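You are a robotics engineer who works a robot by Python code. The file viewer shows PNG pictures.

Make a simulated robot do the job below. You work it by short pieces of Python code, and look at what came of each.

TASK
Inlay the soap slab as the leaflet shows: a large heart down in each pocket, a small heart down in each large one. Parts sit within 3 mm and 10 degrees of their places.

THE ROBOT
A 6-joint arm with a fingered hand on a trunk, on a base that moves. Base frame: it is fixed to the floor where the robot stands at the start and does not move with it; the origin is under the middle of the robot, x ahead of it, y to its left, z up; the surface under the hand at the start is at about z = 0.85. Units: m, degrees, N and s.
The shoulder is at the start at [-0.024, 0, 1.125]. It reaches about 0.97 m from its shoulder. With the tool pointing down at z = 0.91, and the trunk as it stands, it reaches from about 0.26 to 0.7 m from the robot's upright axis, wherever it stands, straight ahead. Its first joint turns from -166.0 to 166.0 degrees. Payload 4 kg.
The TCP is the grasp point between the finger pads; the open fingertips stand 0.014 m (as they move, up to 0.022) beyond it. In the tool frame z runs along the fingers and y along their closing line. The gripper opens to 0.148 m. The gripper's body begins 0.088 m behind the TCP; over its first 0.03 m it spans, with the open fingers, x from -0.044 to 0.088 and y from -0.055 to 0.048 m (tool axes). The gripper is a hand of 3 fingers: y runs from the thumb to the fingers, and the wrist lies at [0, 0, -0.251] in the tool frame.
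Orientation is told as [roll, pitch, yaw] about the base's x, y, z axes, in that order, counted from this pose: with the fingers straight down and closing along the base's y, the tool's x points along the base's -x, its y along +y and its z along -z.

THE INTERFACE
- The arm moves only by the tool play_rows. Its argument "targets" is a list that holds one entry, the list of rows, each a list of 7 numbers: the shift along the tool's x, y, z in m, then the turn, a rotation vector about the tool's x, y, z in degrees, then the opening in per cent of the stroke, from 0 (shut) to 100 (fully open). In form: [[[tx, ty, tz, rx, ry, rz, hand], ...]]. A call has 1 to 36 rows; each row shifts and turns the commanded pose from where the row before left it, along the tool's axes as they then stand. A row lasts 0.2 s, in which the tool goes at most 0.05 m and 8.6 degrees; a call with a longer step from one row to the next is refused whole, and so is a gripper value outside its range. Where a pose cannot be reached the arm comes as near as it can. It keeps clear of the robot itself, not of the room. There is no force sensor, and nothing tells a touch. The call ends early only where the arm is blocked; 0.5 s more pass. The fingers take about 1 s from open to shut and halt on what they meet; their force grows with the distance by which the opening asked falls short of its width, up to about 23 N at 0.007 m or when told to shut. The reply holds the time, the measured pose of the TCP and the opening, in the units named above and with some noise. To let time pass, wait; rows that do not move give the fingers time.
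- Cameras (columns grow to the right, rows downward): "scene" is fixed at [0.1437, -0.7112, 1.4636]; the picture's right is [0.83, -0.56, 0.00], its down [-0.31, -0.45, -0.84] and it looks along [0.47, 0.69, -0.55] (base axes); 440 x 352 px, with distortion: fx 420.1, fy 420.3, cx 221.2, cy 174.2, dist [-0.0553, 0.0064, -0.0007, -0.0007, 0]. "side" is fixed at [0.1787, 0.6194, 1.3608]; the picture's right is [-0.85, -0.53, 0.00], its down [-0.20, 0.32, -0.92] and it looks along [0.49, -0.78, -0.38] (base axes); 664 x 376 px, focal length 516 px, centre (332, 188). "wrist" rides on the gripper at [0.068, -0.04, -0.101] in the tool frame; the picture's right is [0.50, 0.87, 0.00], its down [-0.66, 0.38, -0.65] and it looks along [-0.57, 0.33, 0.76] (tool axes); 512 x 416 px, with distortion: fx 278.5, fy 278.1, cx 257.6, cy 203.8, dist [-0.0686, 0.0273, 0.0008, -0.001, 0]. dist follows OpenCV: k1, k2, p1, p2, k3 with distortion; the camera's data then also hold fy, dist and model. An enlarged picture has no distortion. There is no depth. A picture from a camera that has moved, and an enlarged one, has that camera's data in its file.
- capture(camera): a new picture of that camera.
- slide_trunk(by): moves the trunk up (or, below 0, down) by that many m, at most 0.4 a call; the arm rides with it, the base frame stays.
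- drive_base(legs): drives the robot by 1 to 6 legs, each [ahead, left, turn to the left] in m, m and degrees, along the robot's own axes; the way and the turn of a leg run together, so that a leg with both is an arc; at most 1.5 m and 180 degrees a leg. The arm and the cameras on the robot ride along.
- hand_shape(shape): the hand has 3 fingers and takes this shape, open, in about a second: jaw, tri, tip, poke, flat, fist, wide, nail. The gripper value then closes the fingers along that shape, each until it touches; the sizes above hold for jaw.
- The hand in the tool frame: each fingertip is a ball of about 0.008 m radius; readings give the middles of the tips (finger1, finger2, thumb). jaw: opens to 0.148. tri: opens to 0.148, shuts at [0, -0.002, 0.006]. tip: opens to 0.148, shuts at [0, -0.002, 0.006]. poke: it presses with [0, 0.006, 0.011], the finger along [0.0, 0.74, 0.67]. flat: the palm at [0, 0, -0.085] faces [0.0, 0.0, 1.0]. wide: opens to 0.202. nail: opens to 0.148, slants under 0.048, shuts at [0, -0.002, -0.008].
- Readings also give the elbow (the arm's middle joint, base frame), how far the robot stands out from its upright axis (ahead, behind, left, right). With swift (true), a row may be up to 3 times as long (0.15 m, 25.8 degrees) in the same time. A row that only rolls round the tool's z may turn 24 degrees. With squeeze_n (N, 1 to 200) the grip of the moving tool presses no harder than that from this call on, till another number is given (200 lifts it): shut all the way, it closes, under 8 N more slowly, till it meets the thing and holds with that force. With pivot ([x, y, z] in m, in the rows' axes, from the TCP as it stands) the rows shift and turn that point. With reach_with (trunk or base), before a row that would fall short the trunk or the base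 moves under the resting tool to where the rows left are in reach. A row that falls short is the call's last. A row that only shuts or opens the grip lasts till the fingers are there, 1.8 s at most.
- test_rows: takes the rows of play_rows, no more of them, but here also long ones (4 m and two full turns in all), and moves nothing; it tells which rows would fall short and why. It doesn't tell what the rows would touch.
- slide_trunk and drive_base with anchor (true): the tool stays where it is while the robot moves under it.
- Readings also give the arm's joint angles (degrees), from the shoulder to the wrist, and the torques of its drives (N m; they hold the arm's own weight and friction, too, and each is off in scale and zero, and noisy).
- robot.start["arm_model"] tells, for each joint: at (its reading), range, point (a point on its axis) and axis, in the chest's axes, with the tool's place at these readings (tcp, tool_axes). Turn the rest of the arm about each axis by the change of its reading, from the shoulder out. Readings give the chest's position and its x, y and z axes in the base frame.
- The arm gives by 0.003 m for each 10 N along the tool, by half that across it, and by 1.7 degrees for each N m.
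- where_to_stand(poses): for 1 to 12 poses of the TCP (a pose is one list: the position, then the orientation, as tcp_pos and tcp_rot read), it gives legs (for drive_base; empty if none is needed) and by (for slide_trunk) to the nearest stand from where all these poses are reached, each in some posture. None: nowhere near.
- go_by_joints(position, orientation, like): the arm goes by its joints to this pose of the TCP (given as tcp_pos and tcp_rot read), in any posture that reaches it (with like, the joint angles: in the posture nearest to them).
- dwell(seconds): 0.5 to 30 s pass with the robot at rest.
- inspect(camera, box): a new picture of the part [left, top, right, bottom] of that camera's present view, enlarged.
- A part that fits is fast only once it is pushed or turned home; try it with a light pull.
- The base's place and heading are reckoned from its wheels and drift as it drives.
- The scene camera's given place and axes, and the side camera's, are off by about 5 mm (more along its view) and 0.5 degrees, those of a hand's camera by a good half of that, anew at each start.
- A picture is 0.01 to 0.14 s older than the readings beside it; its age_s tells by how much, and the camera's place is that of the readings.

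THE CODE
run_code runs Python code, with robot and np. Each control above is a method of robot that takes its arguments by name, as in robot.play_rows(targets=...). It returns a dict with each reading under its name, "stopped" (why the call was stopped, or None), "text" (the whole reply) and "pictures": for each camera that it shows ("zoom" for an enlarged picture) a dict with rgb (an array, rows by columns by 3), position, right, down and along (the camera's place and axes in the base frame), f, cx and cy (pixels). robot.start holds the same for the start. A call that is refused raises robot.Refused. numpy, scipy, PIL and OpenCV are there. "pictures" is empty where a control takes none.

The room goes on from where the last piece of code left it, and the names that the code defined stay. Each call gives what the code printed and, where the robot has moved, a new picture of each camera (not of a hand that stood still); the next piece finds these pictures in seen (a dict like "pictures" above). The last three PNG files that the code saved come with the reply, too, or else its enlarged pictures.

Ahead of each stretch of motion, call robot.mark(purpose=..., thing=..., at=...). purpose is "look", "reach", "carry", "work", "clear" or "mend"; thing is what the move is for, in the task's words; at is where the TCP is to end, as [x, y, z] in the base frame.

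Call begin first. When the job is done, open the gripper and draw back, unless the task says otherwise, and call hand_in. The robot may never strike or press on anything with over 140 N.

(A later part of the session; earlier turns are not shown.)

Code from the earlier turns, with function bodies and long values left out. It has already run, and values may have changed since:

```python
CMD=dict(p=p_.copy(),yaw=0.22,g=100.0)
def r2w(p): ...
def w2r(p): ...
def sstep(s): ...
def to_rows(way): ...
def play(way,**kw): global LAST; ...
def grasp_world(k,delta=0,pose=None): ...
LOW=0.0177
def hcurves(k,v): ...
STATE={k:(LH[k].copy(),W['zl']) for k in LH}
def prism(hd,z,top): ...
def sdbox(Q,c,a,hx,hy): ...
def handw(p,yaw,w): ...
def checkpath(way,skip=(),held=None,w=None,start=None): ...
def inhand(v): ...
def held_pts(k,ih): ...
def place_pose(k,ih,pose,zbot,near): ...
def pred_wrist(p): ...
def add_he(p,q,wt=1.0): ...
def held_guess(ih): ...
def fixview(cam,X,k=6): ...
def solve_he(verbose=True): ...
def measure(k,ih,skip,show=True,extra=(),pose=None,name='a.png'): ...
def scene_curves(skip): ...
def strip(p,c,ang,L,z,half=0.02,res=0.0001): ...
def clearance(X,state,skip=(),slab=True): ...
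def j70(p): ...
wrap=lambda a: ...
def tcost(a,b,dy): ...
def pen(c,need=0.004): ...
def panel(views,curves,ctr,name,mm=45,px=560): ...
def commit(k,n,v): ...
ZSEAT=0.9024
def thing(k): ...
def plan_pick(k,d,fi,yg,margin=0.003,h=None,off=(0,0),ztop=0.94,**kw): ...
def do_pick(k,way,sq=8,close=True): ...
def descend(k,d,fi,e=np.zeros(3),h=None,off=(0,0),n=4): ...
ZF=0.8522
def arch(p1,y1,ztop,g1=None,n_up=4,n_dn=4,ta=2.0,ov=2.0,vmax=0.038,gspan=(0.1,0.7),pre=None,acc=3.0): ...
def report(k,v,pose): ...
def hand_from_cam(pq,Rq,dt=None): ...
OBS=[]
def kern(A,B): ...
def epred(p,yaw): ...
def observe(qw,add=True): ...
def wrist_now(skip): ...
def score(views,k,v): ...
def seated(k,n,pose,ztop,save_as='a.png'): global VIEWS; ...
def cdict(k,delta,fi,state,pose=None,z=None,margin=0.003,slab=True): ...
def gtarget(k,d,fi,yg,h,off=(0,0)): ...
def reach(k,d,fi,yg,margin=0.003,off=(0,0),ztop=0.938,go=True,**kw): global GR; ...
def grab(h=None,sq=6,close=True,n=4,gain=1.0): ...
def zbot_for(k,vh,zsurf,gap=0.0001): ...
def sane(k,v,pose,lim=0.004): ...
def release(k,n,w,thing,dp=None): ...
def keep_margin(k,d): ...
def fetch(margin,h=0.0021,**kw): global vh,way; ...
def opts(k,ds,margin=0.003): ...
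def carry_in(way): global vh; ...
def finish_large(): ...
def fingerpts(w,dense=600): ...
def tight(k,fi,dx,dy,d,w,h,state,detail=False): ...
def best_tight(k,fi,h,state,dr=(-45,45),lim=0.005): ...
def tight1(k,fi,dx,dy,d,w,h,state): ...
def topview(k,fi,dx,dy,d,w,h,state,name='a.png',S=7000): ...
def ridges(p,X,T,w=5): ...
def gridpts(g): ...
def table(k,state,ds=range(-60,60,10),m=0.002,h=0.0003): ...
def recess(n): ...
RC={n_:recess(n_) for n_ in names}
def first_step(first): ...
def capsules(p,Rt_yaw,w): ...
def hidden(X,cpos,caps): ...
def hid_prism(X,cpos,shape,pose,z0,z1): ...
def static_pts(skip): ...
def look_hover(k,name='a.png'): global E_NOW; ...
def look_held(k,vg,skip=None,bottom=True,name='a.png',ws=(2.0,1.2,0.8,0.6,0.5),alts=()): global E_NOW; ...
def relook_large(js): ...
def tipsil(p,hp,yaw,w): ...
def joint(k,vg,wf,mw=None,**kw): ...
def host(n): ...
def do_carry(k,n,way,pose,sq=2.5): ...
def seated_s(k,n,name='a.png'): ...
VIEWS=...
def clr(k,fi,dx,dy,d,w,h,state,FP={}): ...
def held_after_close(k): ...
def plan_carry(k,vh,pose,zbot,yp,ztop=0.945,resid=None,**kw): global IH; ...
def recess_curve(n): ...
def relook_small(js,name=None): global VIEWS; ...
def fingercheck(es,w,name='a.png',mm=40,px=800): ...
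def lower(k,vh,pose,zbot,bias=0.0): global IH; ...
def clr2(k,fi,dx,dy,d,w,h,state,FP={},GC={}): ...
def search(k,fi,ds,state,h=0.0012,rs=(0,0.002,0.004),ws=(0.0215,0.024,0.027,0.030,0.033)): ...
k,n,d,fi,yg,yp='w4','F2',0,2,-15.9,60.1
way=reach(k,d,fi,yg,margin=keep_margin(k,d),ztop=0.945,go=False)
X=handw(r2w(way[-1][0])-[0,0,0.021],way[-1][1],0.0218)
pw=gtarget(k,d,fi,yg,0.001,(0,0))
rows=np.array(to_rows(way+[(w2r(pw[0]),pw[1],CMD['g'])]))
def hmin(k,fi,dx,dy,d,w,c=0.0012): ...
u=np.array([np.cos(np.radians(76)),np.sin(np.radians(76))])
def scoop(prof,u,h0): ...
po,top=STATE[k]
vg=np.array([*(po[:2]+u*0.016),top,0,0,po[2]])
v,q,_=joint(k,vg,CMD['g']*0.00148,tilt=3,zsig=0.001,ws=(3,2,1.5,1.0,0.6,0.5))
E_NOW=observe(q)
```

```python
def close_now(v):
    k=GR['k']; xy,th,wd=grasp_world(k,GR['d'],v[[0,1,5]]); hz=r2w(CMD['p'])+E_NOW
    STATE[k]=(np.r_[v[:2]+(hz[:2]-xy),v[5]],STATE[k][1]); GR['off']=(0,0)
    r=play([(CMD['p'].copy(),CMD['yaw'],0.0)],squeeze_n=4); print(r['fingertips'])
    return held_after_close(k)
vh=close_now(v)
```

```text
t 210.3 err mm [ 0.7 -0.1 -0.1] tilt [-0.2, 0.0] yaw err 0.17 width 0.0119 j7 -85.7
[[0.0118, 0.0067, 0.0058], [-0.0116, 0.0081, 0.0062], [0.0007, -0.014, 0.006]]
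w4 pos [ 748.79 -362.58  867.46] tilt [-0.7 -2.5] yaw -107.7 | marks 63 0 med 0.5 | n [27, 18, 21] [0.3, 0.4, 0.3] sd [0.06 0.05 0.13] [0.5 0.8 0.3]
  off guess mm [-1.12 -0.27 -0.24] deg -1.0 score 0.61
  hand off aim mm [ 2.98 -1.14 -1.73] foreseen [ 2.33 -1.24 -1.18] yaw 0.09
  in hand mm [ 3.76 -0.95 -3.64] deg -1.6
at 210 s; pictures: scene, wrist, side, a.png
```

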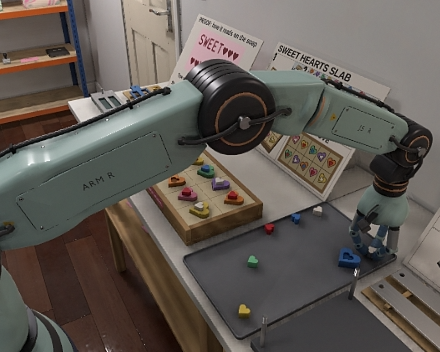

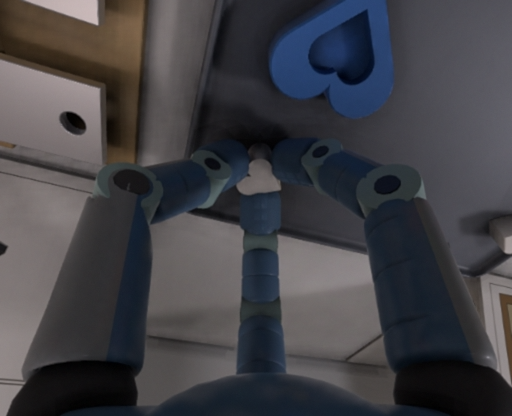

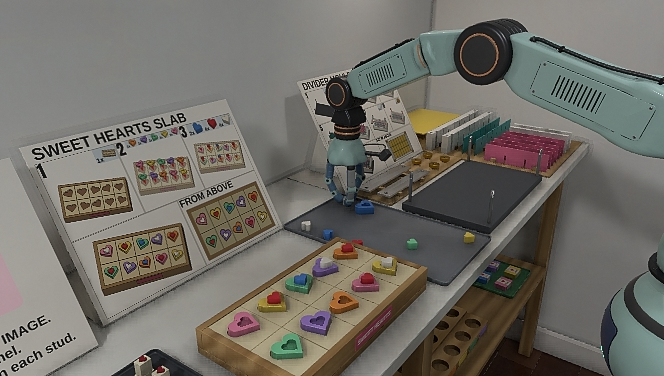

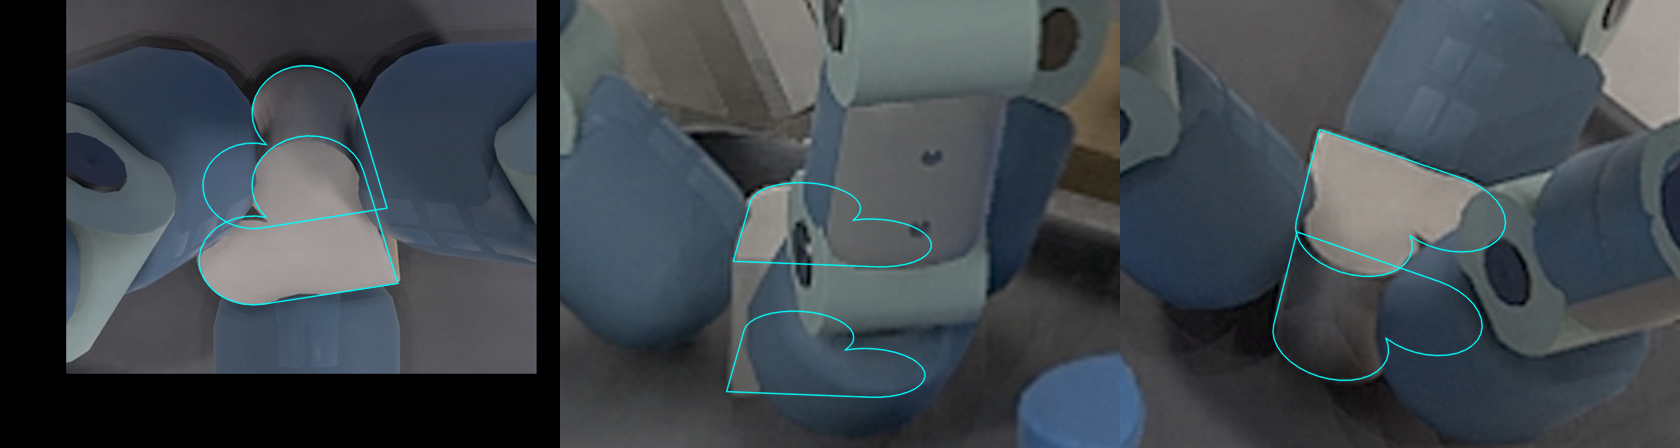

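```python
vh[3:5]*=0.5
RC[n]=recess(n)
way=plan_carry(k,vh,RC[n],ZSEAT+0.004,yp)
vh=do_carry(k,n,way,RC[n],sq=2.5)
```

```text
clear 8blue 16blue 36blue 68rim 81rim 90rim 87rim 65box 42box 31box 19r4 15r4 14w2 14w2 19w2 24o2 23v2 17v2 7v2 2v2
w4 rows 20 0.037 5.5 every row is in reach
t 214.9 err mm [-1.3 -1.1 -0.3] tilt [0.0, 0.0] yaw err 0.09 width 0.0113 j7 -110.7
[[0.0118, 0.0067, 0.0058], [-0.0122, 0.0058, 0.0059], [0.0, -0.0153, 0.0064]]
w4 pos [522.75 109.92 919.48] tilt [0.5 0.5] yaw -28.6 | marks 111 92 med 0.5 | n [27, 15, 24] [0.4, 0.4, 0.6] sd [0.07 0.08 0.04] [0.5 0.5 0.5]
  off guess mm [ 0.58 -0.08 -1.32] deg 0.7 score 0.48
  hand off aim mm [-0.28  1.85 -1.  ] foreseen [-0.4   2.26  0.04] yaw 0.03
  in hand mm [ 4.   -0.44 -3.91] deg -1.0
  vs target: bottom centre off mm [ 0.29 -0.27] yaw 0.67 bottom z 905.11
at 215 s; pictures: scene, wrist, side, a.png
```

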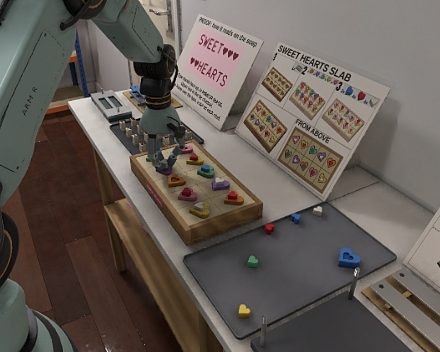

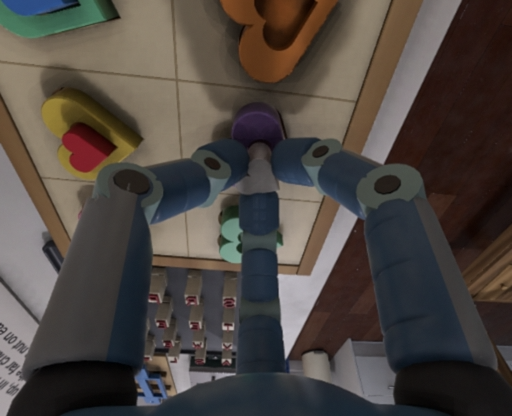

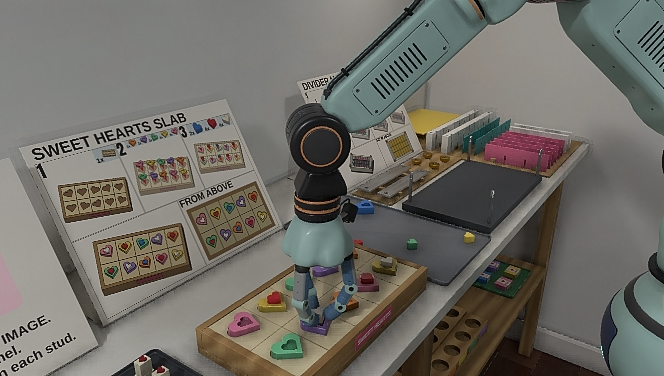

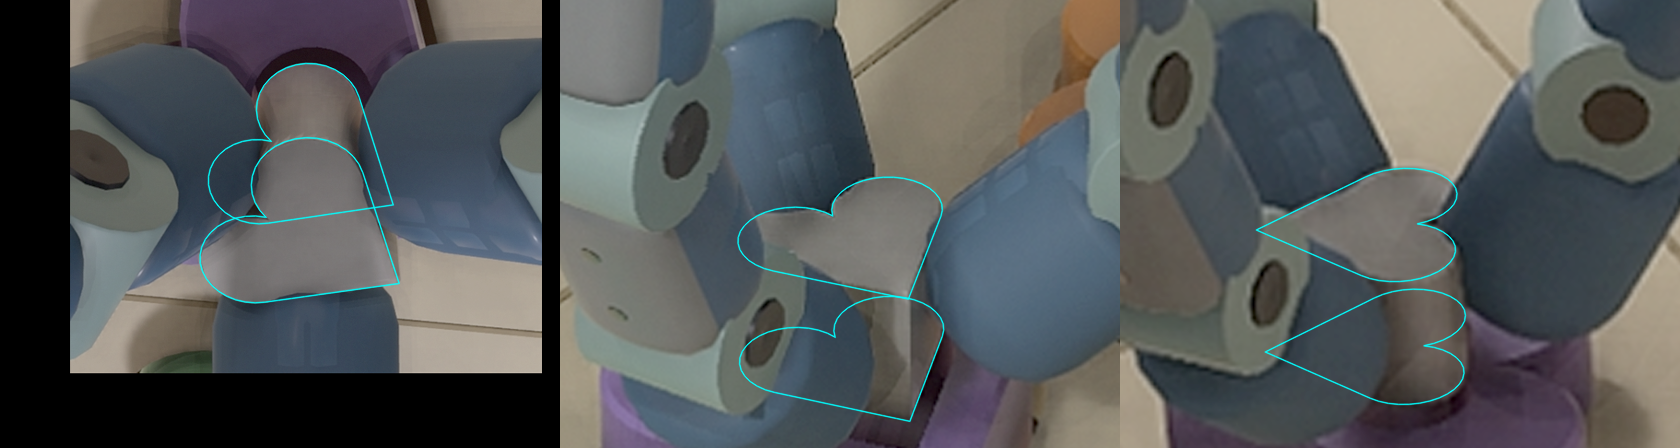

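```python
vh=lower(k,vh,RC[n],ZSEAT-0.0001)
st={j:x for j,x in STATE.items() if j!='w4'}
search('w1',1,(-30,-15,0,15,30),st,rs=(0,0.003,0.006),ws=(0.0215,0.025,0.029,0.033,0.037),h=0.0016)
```

```text
correction mm [-0.31  0.27 -2.81] deg -0.67 tangential 0.4
t 215.8 err mm [-2.  -1.3 -0.1] tilt [0.0, -0.1] yaw err 0.25 width 0.0113 j7 -110.1
[[0.0118, 0.0067, 0.0058], [-0.0122, 0.0058, 0.0059], [0.0, -0.0153, 0.0064]]
w4 pos [522.51 110.99 916.82] tilt [-0.5  0.8] yaw -29.1 | marks 102 92 med 0.4 | n [18, 12, 21] [0.5, 0.3, 0.6] sd [0.06 0.09 0.04] [0.5 0.5 0.5]
  off guess mm [0.07 0.82 0.16] deg 0.2 score 0.48
  hand off aim mm [-0.29  2.61 -0.93] foreseen [-0.38  2.19 -0.15] yaw 0.18
  in hand mm [ 4.06 -0.33 -3.83] deg -0.7
  vs target: bottom centre off mm [-0.03  0.57] yaw 0.23 bottom z 902.45
-30 0 min -1.5 dir 0 w 0.0215 {'w1': np.float64(0.5), 'rim': np.float64(-1.5)} shut -0.7
-30 0.003 min -0.9 dir 240 w 0.025 {'w1': np.float64(-0.7), 'b1': np.float64(6.6), 'rim': np.float64(-0.9)} shut 0.4
-30 0.006 min -0.7 dir 270 w 0.033 {'w1': np.float64(0.9), 'b1': np.float64(6.3), 'rim': np.float64(-0.7)} shut 2.1
-15 0 min -2.0 dir 0 w 0.0215 {'w1': np.float64(1.6), 'rim': np.float64(-2.0)} shut -1.2
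-15 0.003 min -0.9 dir 240 w 0.0215 {'w1': np.float64(-0.9), 'rim': np.float64(-0.8)} shut -0.3
-15 0.006 min -1.1 dir 240 w 0.029 {'w1': np.float64(0.2), 'rim': np.float64(-1.1)} shut 0.8
0 0 min -1.8 dir 0 w 0.0215 {'w1': np.float64(2.4), 'rim': np.float64(-1.8)} shut -1.2
0 0.003 min -0.7 dir 240 w 0.0215 {'w1': np.float64(-0.5), 'rim': np.float64(-0.7)} shut -0.3
0 0.006 min -1.1 dir 240 w 0.029 {'w1': np.float64(0.4), 'rim': np.float64(-1.1)} shut 0.7
15 0 min -1.7 dir 0 w 0.0215 {'w1': np.float64(1.6), 'rim': np.float64(-1.7)} shut -1.2
15 0.003 min -0.9 dir 300 w 0.0215 {'w1': np.float64(-0.7), 'rim': np.float64(-0.9)} shut -0.3
15 0.006 min -1.2 dir 210 w 0.0215 {'w1': np.float64(-1.2), 'rim': np.float64(-0.7)} shut -0.0
30 0 min -1.2 dir 0 w 0.0215 {'w1': np.float64(0.4), 'rim': np.float64(-1.2)} shut -0.6
30 0.003 min -0.7 dir 270 w 0.025 {'w1': np.float64(-0.7), 'rim': np.float64(-0.6)} shut 0.8
30 0.006 min -0.2 dir 240 w 0.029 {'w1': np.float64(0.5), 'rim': np.float64(-0.2)} shut 2.0
at 216 s; pictures: scene, wrist, side, a.png, b.png
```

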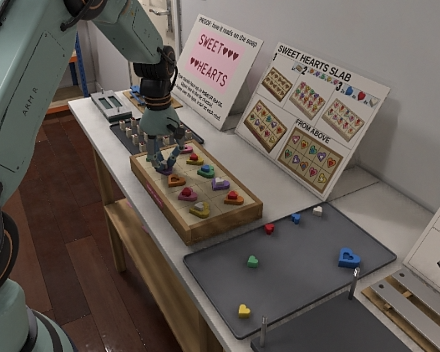

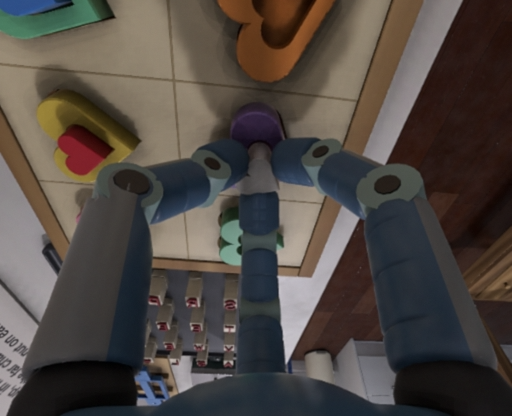

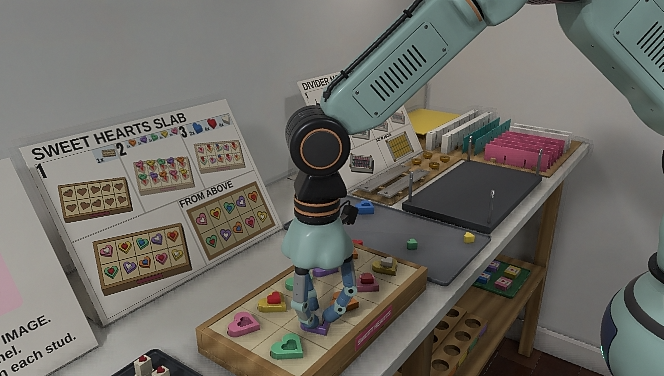

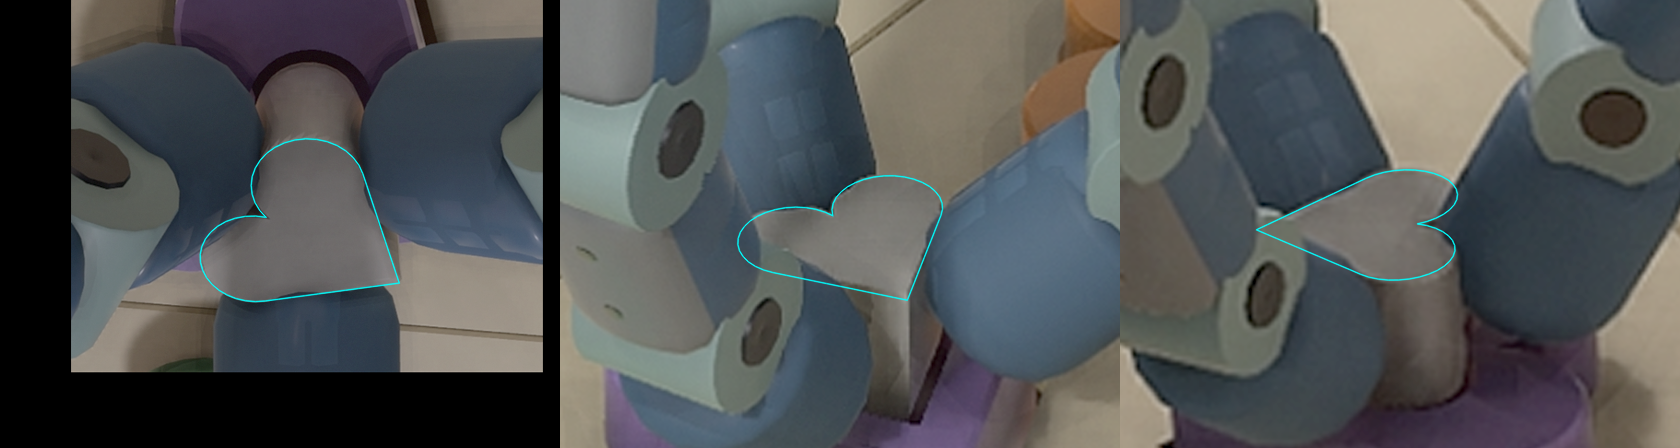

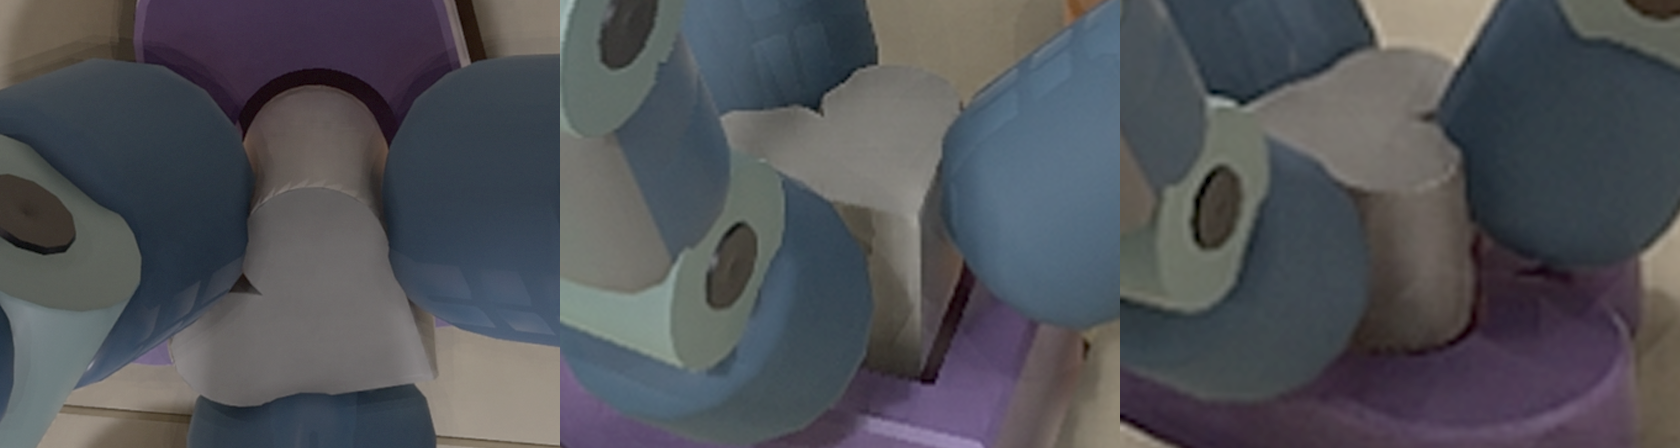

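```python
release(k,n,0.0218,thing(k))
v=seated_s(k,n)
```

```text
t 216.8 err mm [-2.  -1.3  0.1] tilt [0.0, -0.1] yaw err 0.25 width 0.0206 j7 -110.1
[[0.017, 0.0085, 0.0062], [-0.0173, 0.0096, 0.007], [0.0002, -0.0196, 0.0065]]
w4 pos [521.89 110.51 911.53] tilt [-0.6 -1. ] yaw -29.1 | marks 117 92 med 0.5 | n [21, 19, 22] [0.2, 0.4, 0.3] sd [0.05 0.07 0.03] [0.4 0.4 0.3]
  off place mm [-0.44  0.21  0.13] deg 0.2 score 0.78
at 217 s; pictures: scene, wrist, side, a.png
```

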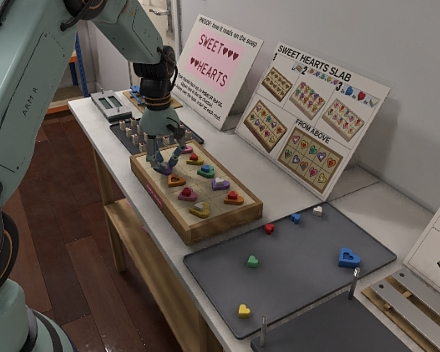

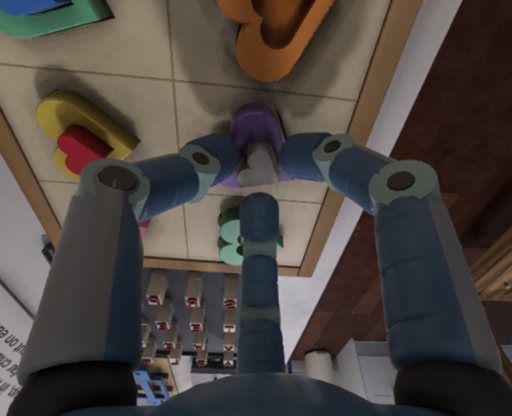

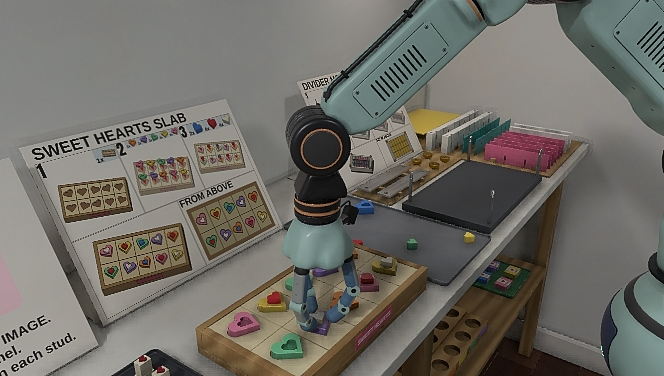

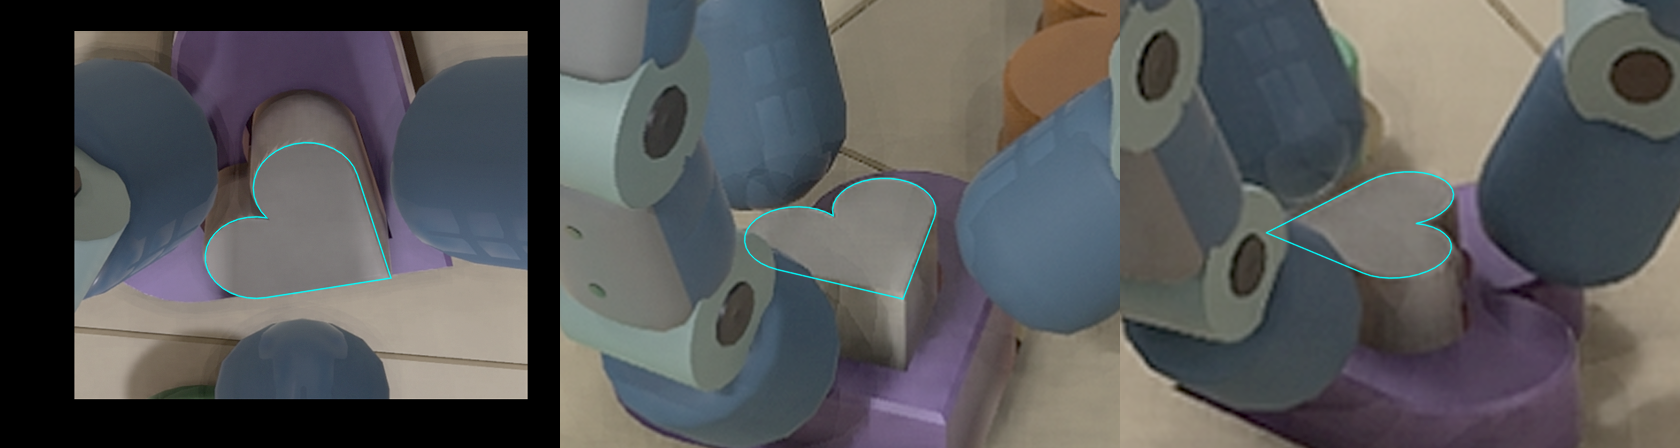

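```python
commit(k,n,v)
k,n,d,fi,yg,yp='w1','B1',0,1,56.6,-11.2
way=reach(k,d,fi,yg,margin=keep_margin(k,d),ztop=0.945,go=False)
X=handw(r2w(way[-1][0])-[0,0,0.021],way[-1][1],0.0218); cl=clearance(X,STATE); print([(round(a*1e3,1),b) for a,b in cl[:6]])
assert min(a for a,b in cl if b.startswith('leaflet'))>0.01
v=reach(k,d,fi,yg,margin=keep_margin(k,d),ztop=0.945)
relook_large(['p2']); relook_small(['w4']); fingercheck([E_NOW],CMD['g']*0.00148,'b.png')
u=np.array([np.cos(np.radians(-94)),np.sin(np.radians(-94))])
for s in range(0,12,2):
    dx,dy=u*s*1e-3; h=hmin(k,fi,dx,dy,d,0.0218); c=clr2(k,fi,dx,dy,d,0.0218,h,STATE)
    print(s,round(h*1e3,1),{j:round(x*1e3,1) for j,x in c.items() if j!=k})
```

```text
clear 2w4 5w4 11w4 16w4 16b2 15b2 15b2 15w2 29o1 32box 38box 52box 52rim 27w1 16w1 11w1
w1 rows 16 0.037 0.5 every row is in reach
[(np.float64(-1.4), 'rim'), (np.float64(2.1), 'w1'), (np.float64(19.5), 'b1'), (np.float64(37.4), 'leaflet'), (np.float64(100.1), 'box'), (np.float64(100.4), 'slab')]
clear 2w4 5w4 11w4 16w4 16b2 15b2 15b2 15w2 29o1 32box 38box 52box 52rim 27w1 16w1 11w1
w1 rows 16 0.037 0.5 every row is in reach
t 220.4 err mm [-1.7 -0.2 -0.4] tilt [-0.1, -0.2] yaw err 0.42 width 0.0206 j7 -144.4
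[[0.016, 0.0093, 0.0059], [-0.0173, 0.0096, 0.007], [0.0002, -0.0196, 0.0065]]
w1 pos [ 755.46 -197.04  867.09] tilt [0. 0.] yaw 86.6 | marks 0 0 med None | n [34, 36, 29] [0.2, 0.3, 1.6] sd [0.04 0.04 0.04] [0.1 0.1 0.3]
  heart off its known place mm [ 0.13 -0.36 -0.11] deg -0.0
  hand off aim mm [ 2.15 -0.12 -0.07] foreseen [ 1.84 -0.07 -1.08] yaw 0.04
  tips above floor mm 23.02
p2 B1 moved [-0.01  0.02 -0.09] 0.2 vs pocket [-0.8  -0.65] -1.4 [0.94, 0.84]
w4 F2 top 911.56 vs recess [-0.45  0.31] 0.5 tilt [-0.8 -0.5] [1.0, 1.0]
0 6.4 {'b1': np.float64(22.0), 'rim': np.float64(1.3)}
2 5.4 {'b1': np.float64(23.2), 'rim': np.float64(1.4)}
4 4.0 {'b1': np.float64(24.3), 'rim': np.float64(1.2)}
6 2.6 {'b1': np.float64(25.5), 'rim': np.float64(1.4)}
8 1.4 {'b1': np.float64(26.8), 'rim': np.float64(1.2)}
10 1.0 {'b1': np.float64(28.2), 'rim': np.float64(1.9)}
at 220 s; pictures: scene, wrist, side, a.png, b.png
```

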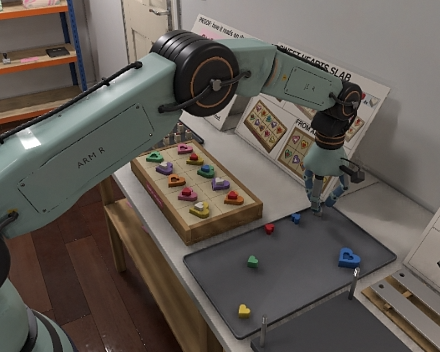

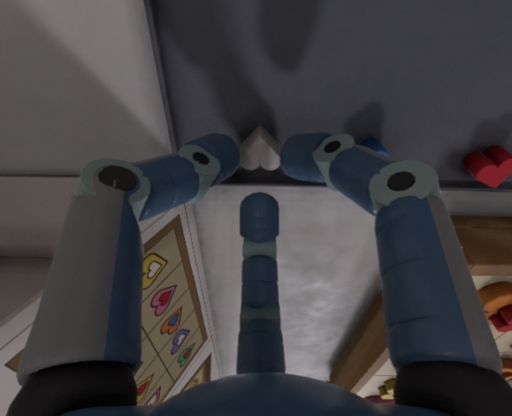

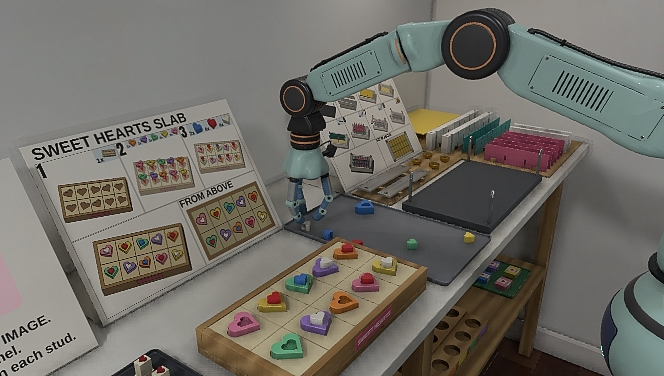

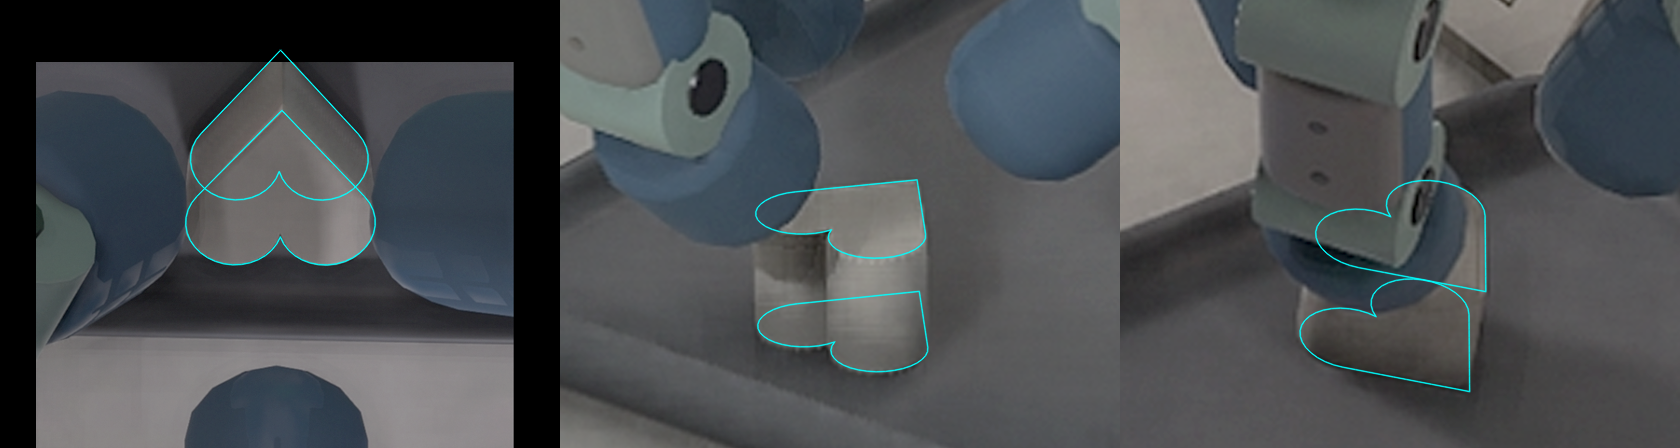

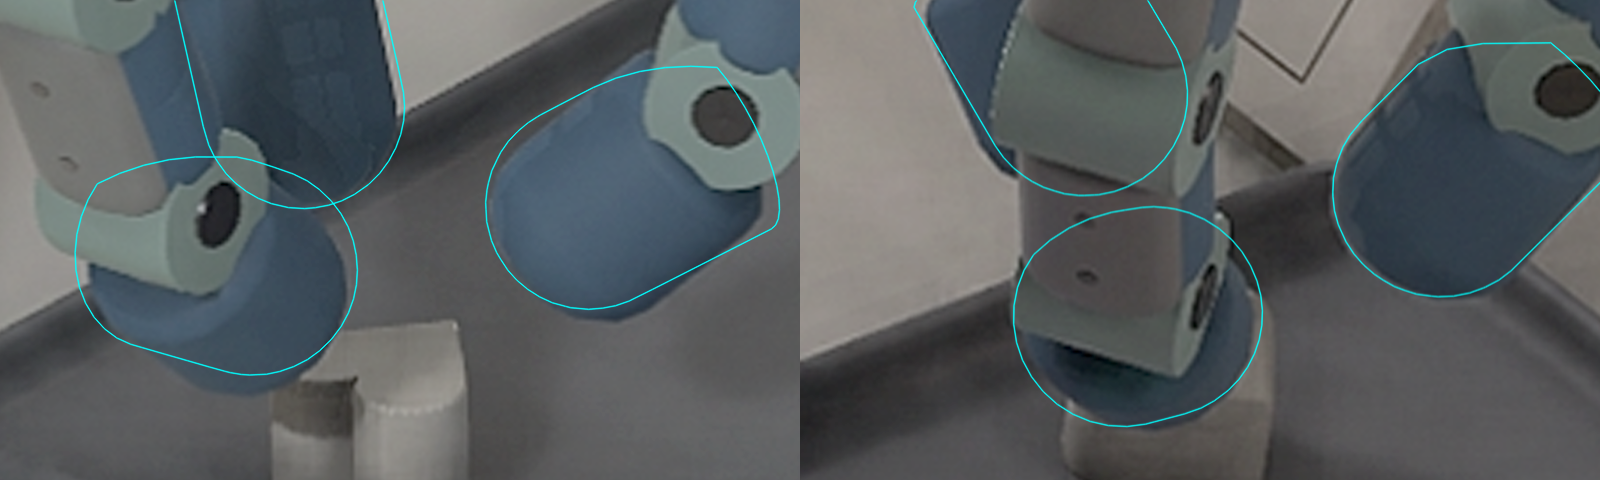

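```python
e2=E_NOW+np.array([0.05,0.85,-1.15])*1e-3
fingercheck([e2],CMD['g']*0.00148,'b.png')
```

```text
at 220 s; pictures: b.png
```

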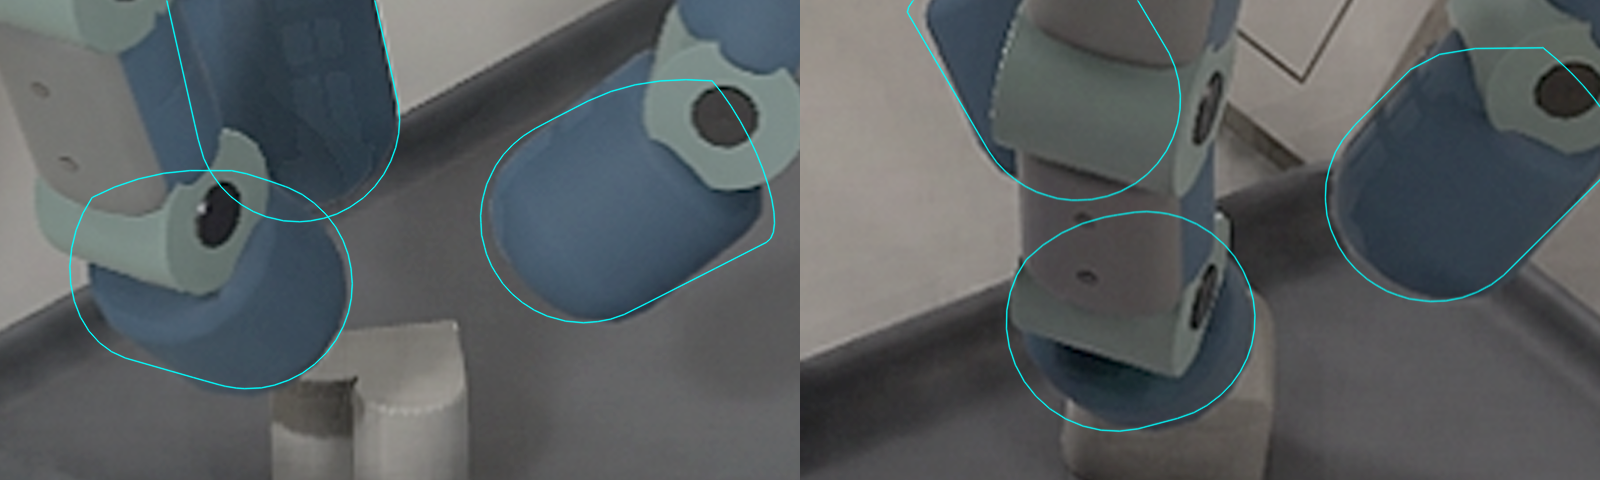

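```python
E_NOW=np.array([2.2,0.15,-1.1])*1e-3; OBS[-1]=(OBS[-1][0],OBS[-1][1],E_NOW.copy())
scoop([(3,5.9),(6.5,3.8),(9.5,2.1),(10.5,1.8)],u,0.0072)
def look_caged(k,shift):
    global E_NOW
    po,top=STATE[k]; vg=np.array([*(po[:2]+shift),top,0,0,po[2]])
    v,q,_=joint(k,vg,CMD['g']*0.00148,tilt=3,zsig=0.001,ws=(3,2,1.5,1.0,0.6,0.5)); E_NOW=observe(q)
    print('tips above floor',(r2w(CMD['p'])[2]+E_NOW[2]-LOW-ZF)*1e3); panel(VIEWS,hcurves(k,v),v[:3],'a.png',mm=32); return v
v=look_caged(k,u*0.0075)
```

```text
descend by [ -0.2  -0.6 -14.8] -0.0
clear 12rim 5rim 2rim 2rim 2rim 2rim 2rim
t 222.2 err mm [-0.2 -1.2  0.2] tilt [-0.2, -0.1] yaw err 0.32 width 0.0206 j7 -145.5
[[0.016, 0.0093, 0.0059], [-0.0173, 0.0096, 0.007], [0.0002, -0.0196, 0.0065]]
w1 pos [ 755.55 -204.64  867.14] tilt [0.1 0.2] yaw 83.4 | marks 3 0 med 0.1 | n [42, 34, 14] [0.2, 0.2, 0.4] sd [0.04 0.04 0.08] [0.5 0.3 0.3]
  hand off aim mm [ 2.93 -0.58  0.08] foreseen [ 1.98 -0.08 -1.08] yaw 0.06
tips above floor 2.978010153276478
at 222 s; pictures: scene, wrist, side, a.png
```

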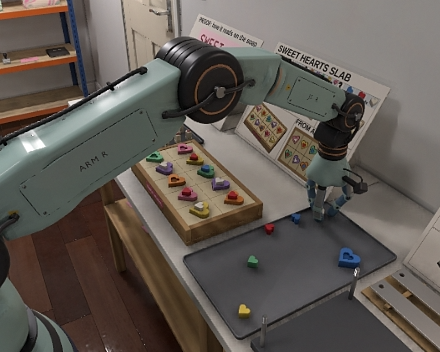

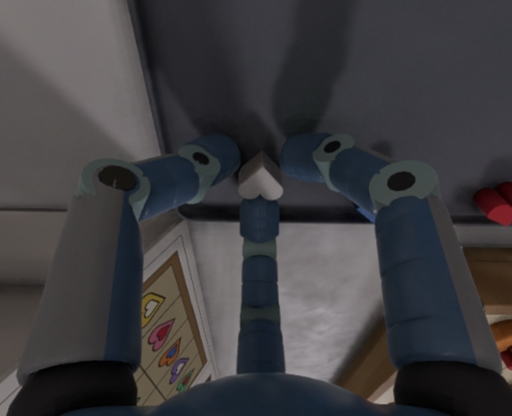

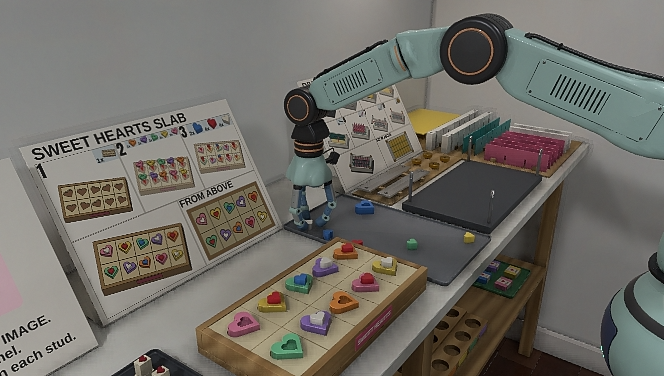

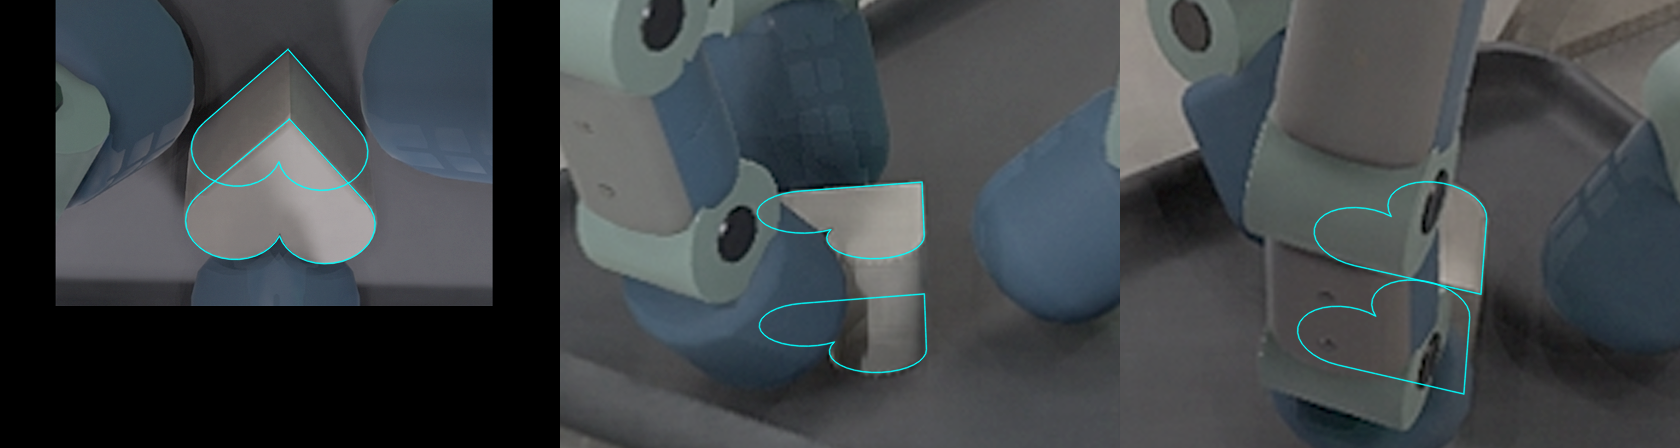

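```python
e2=E_NOW+np.array([0.0,0.3,-1.1])*1e-3
fingercheck([E_NOW,e2],CMD['g']*0.00148,'b.png')
```

```text
at 222 s; pictures: b.png
```

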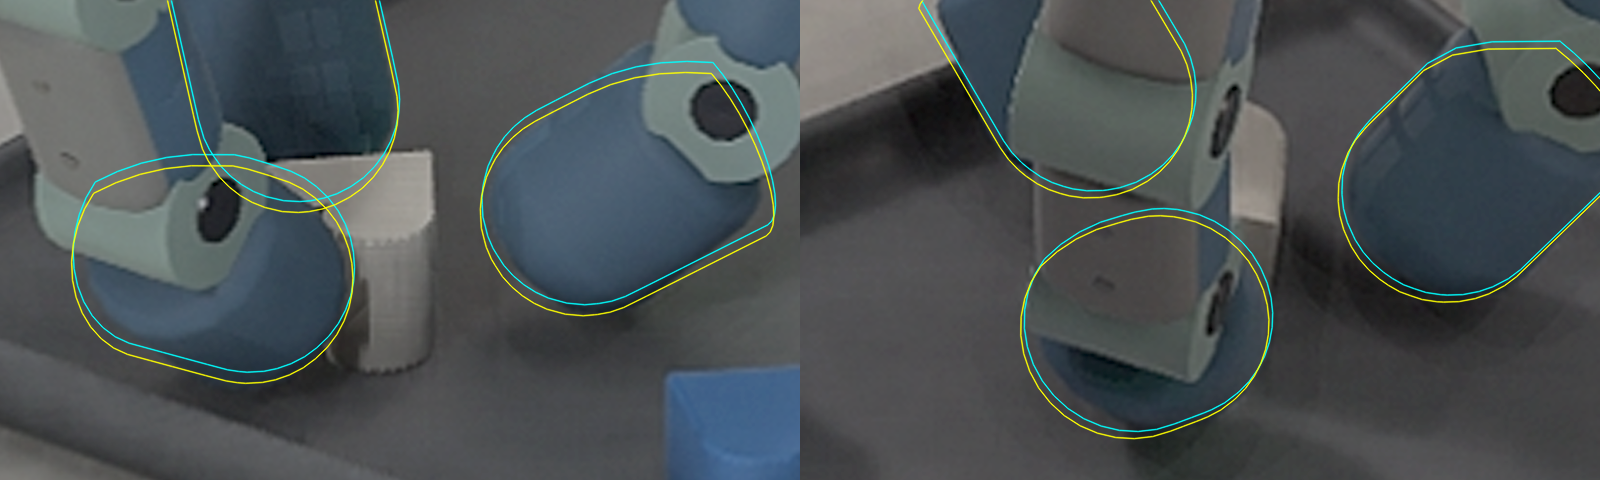

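```python
E_NOW=E_NOW+np.array([-0.3,0.0,-0.9])*1e-3; OBS[-1]=(OBS[-1][0],OBS[-1][1],E_NOW.copy())
vh=close_now(v)
```

```text
t 223.3 err mm [ 0.  -1.2  0.2] tilt [-0.2, -0.1] yaw err 0.32 width 0.0101 j7 -145.5
[[0.0138, 0.007, 0.0066], [-0.0123, 0.0064, 0.0063], [-0.0003, -0.0137, 0.0054]]
w1 pos [ 754.94 -207.9   867.56] tilt [0.2 0.6] yaw 85.8 | marks 0 0 med None | n [25, 25, 16] [0.2, 0.5, 0.8] sd [0.08 0.07 0.11] [0.6 0.4 0.5]
  off guess mm [-0.4   0.37 -0.14] deg 2.4 score 0.57
  hand off aim mm [ 2.9  -0.46 -0.03] foreseen [ 2.13 -0.2  -1.02] yaw -0.0
  in hand mm [ 3.38  0.5  -5.21] deg -0.8
at 223 s; pictures: scene, wrist, side, a.png
```

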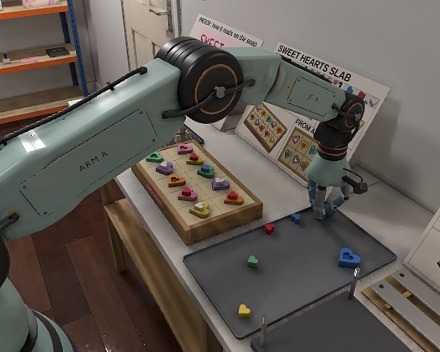

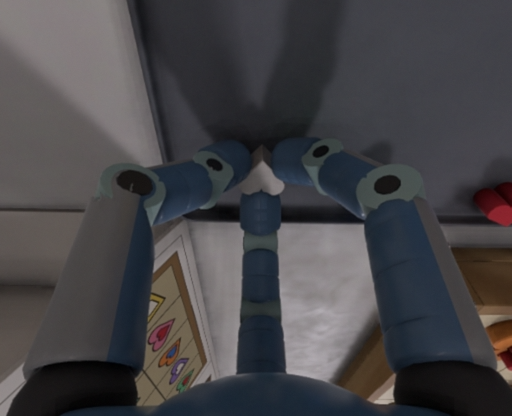

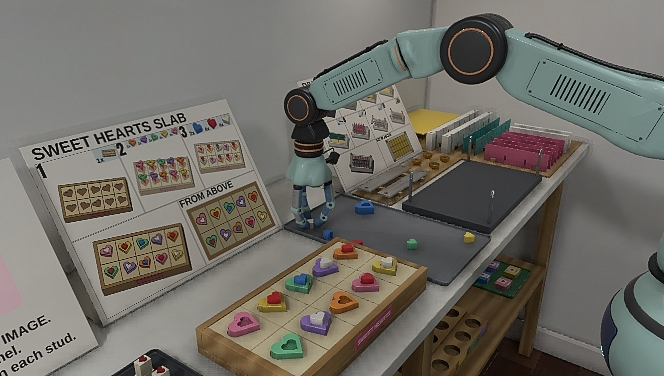

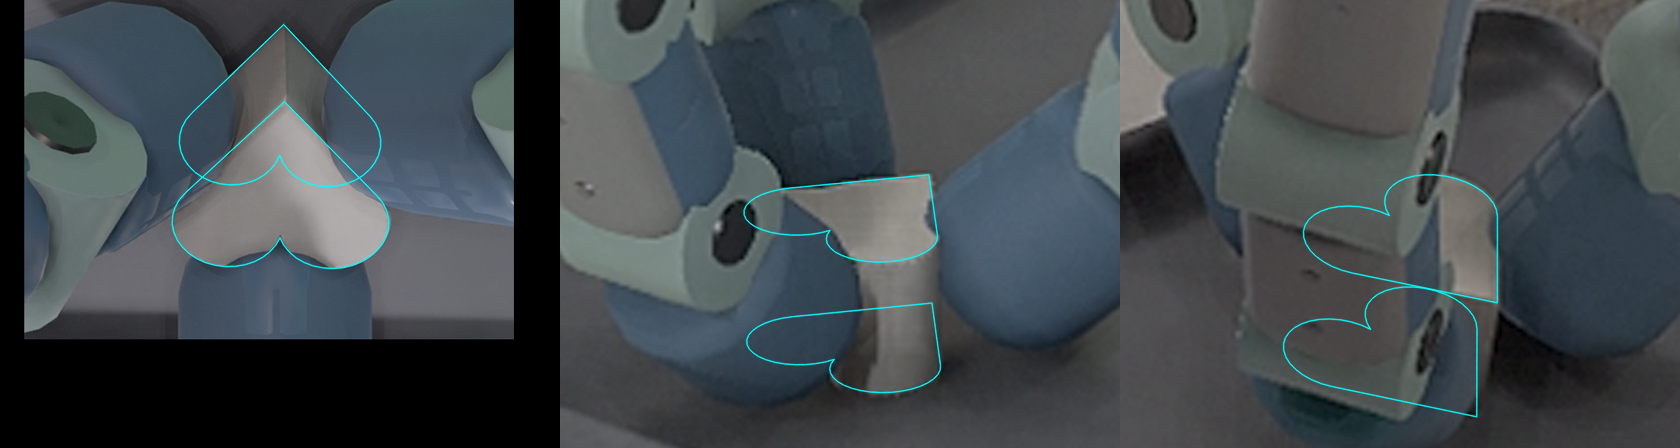

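```python
E_NOW=E_NOW+np.array([-0.2,0.2,-0.7])*1e-3; OBS[-1]=(OBS[-1][0],OBS[-1][1],E_NOW.copy())
way=plan_carry(k,vh,RC[n],ZSEAT+0.0045,yp)
vh=do_carry(k,n,way,RC[n],sq=2.5)
```

```text
clear 8rim 22rim 44rim 61rim 68rim 58box 48box 41box 34box 32box 27b2 20r1 15r1 14r1 18p2 9p2 5p2
w1 rows 17 0.036 5.9 every row is in reach
t 227.3 err mm [-0.7 -0.7  0.6] tilt [0.0, 0.2] yaw err 0.2 width 0.0104 j7 -41.3
[[0.0115, 0.0071, 0.0055], [-0.0123, 0.0064, 0.0063], [-0.0003, -0.0137, 0.0054]]
w1 pos [609.38 169.56 921.8 ] tilt [ 0.1 -1.1] yaw 17.5 | marks 96 73 med 0.8 | n [26, 5, 13] [0.4, 0.4, 0.3] sd [0.07 0.06 0.06] [0.4 0.7 0.4]
  off guess mm [-0.66 -0.02  0.49] deg -2.0 score 0.43
  hand off aim mm [-0.79  2.51  0.38] foreseen [ 0.28  2.79 -0.79] yaw -0.03
  in hand mm [ 3.66  0.4  -5.2 ] deg -2.7
  vs target: bottom centre off mm [-0.43 -0.06] yaw -1.97 bottom z 907.35
at 227 s; pictures: scene, wrist, side, a.png
```

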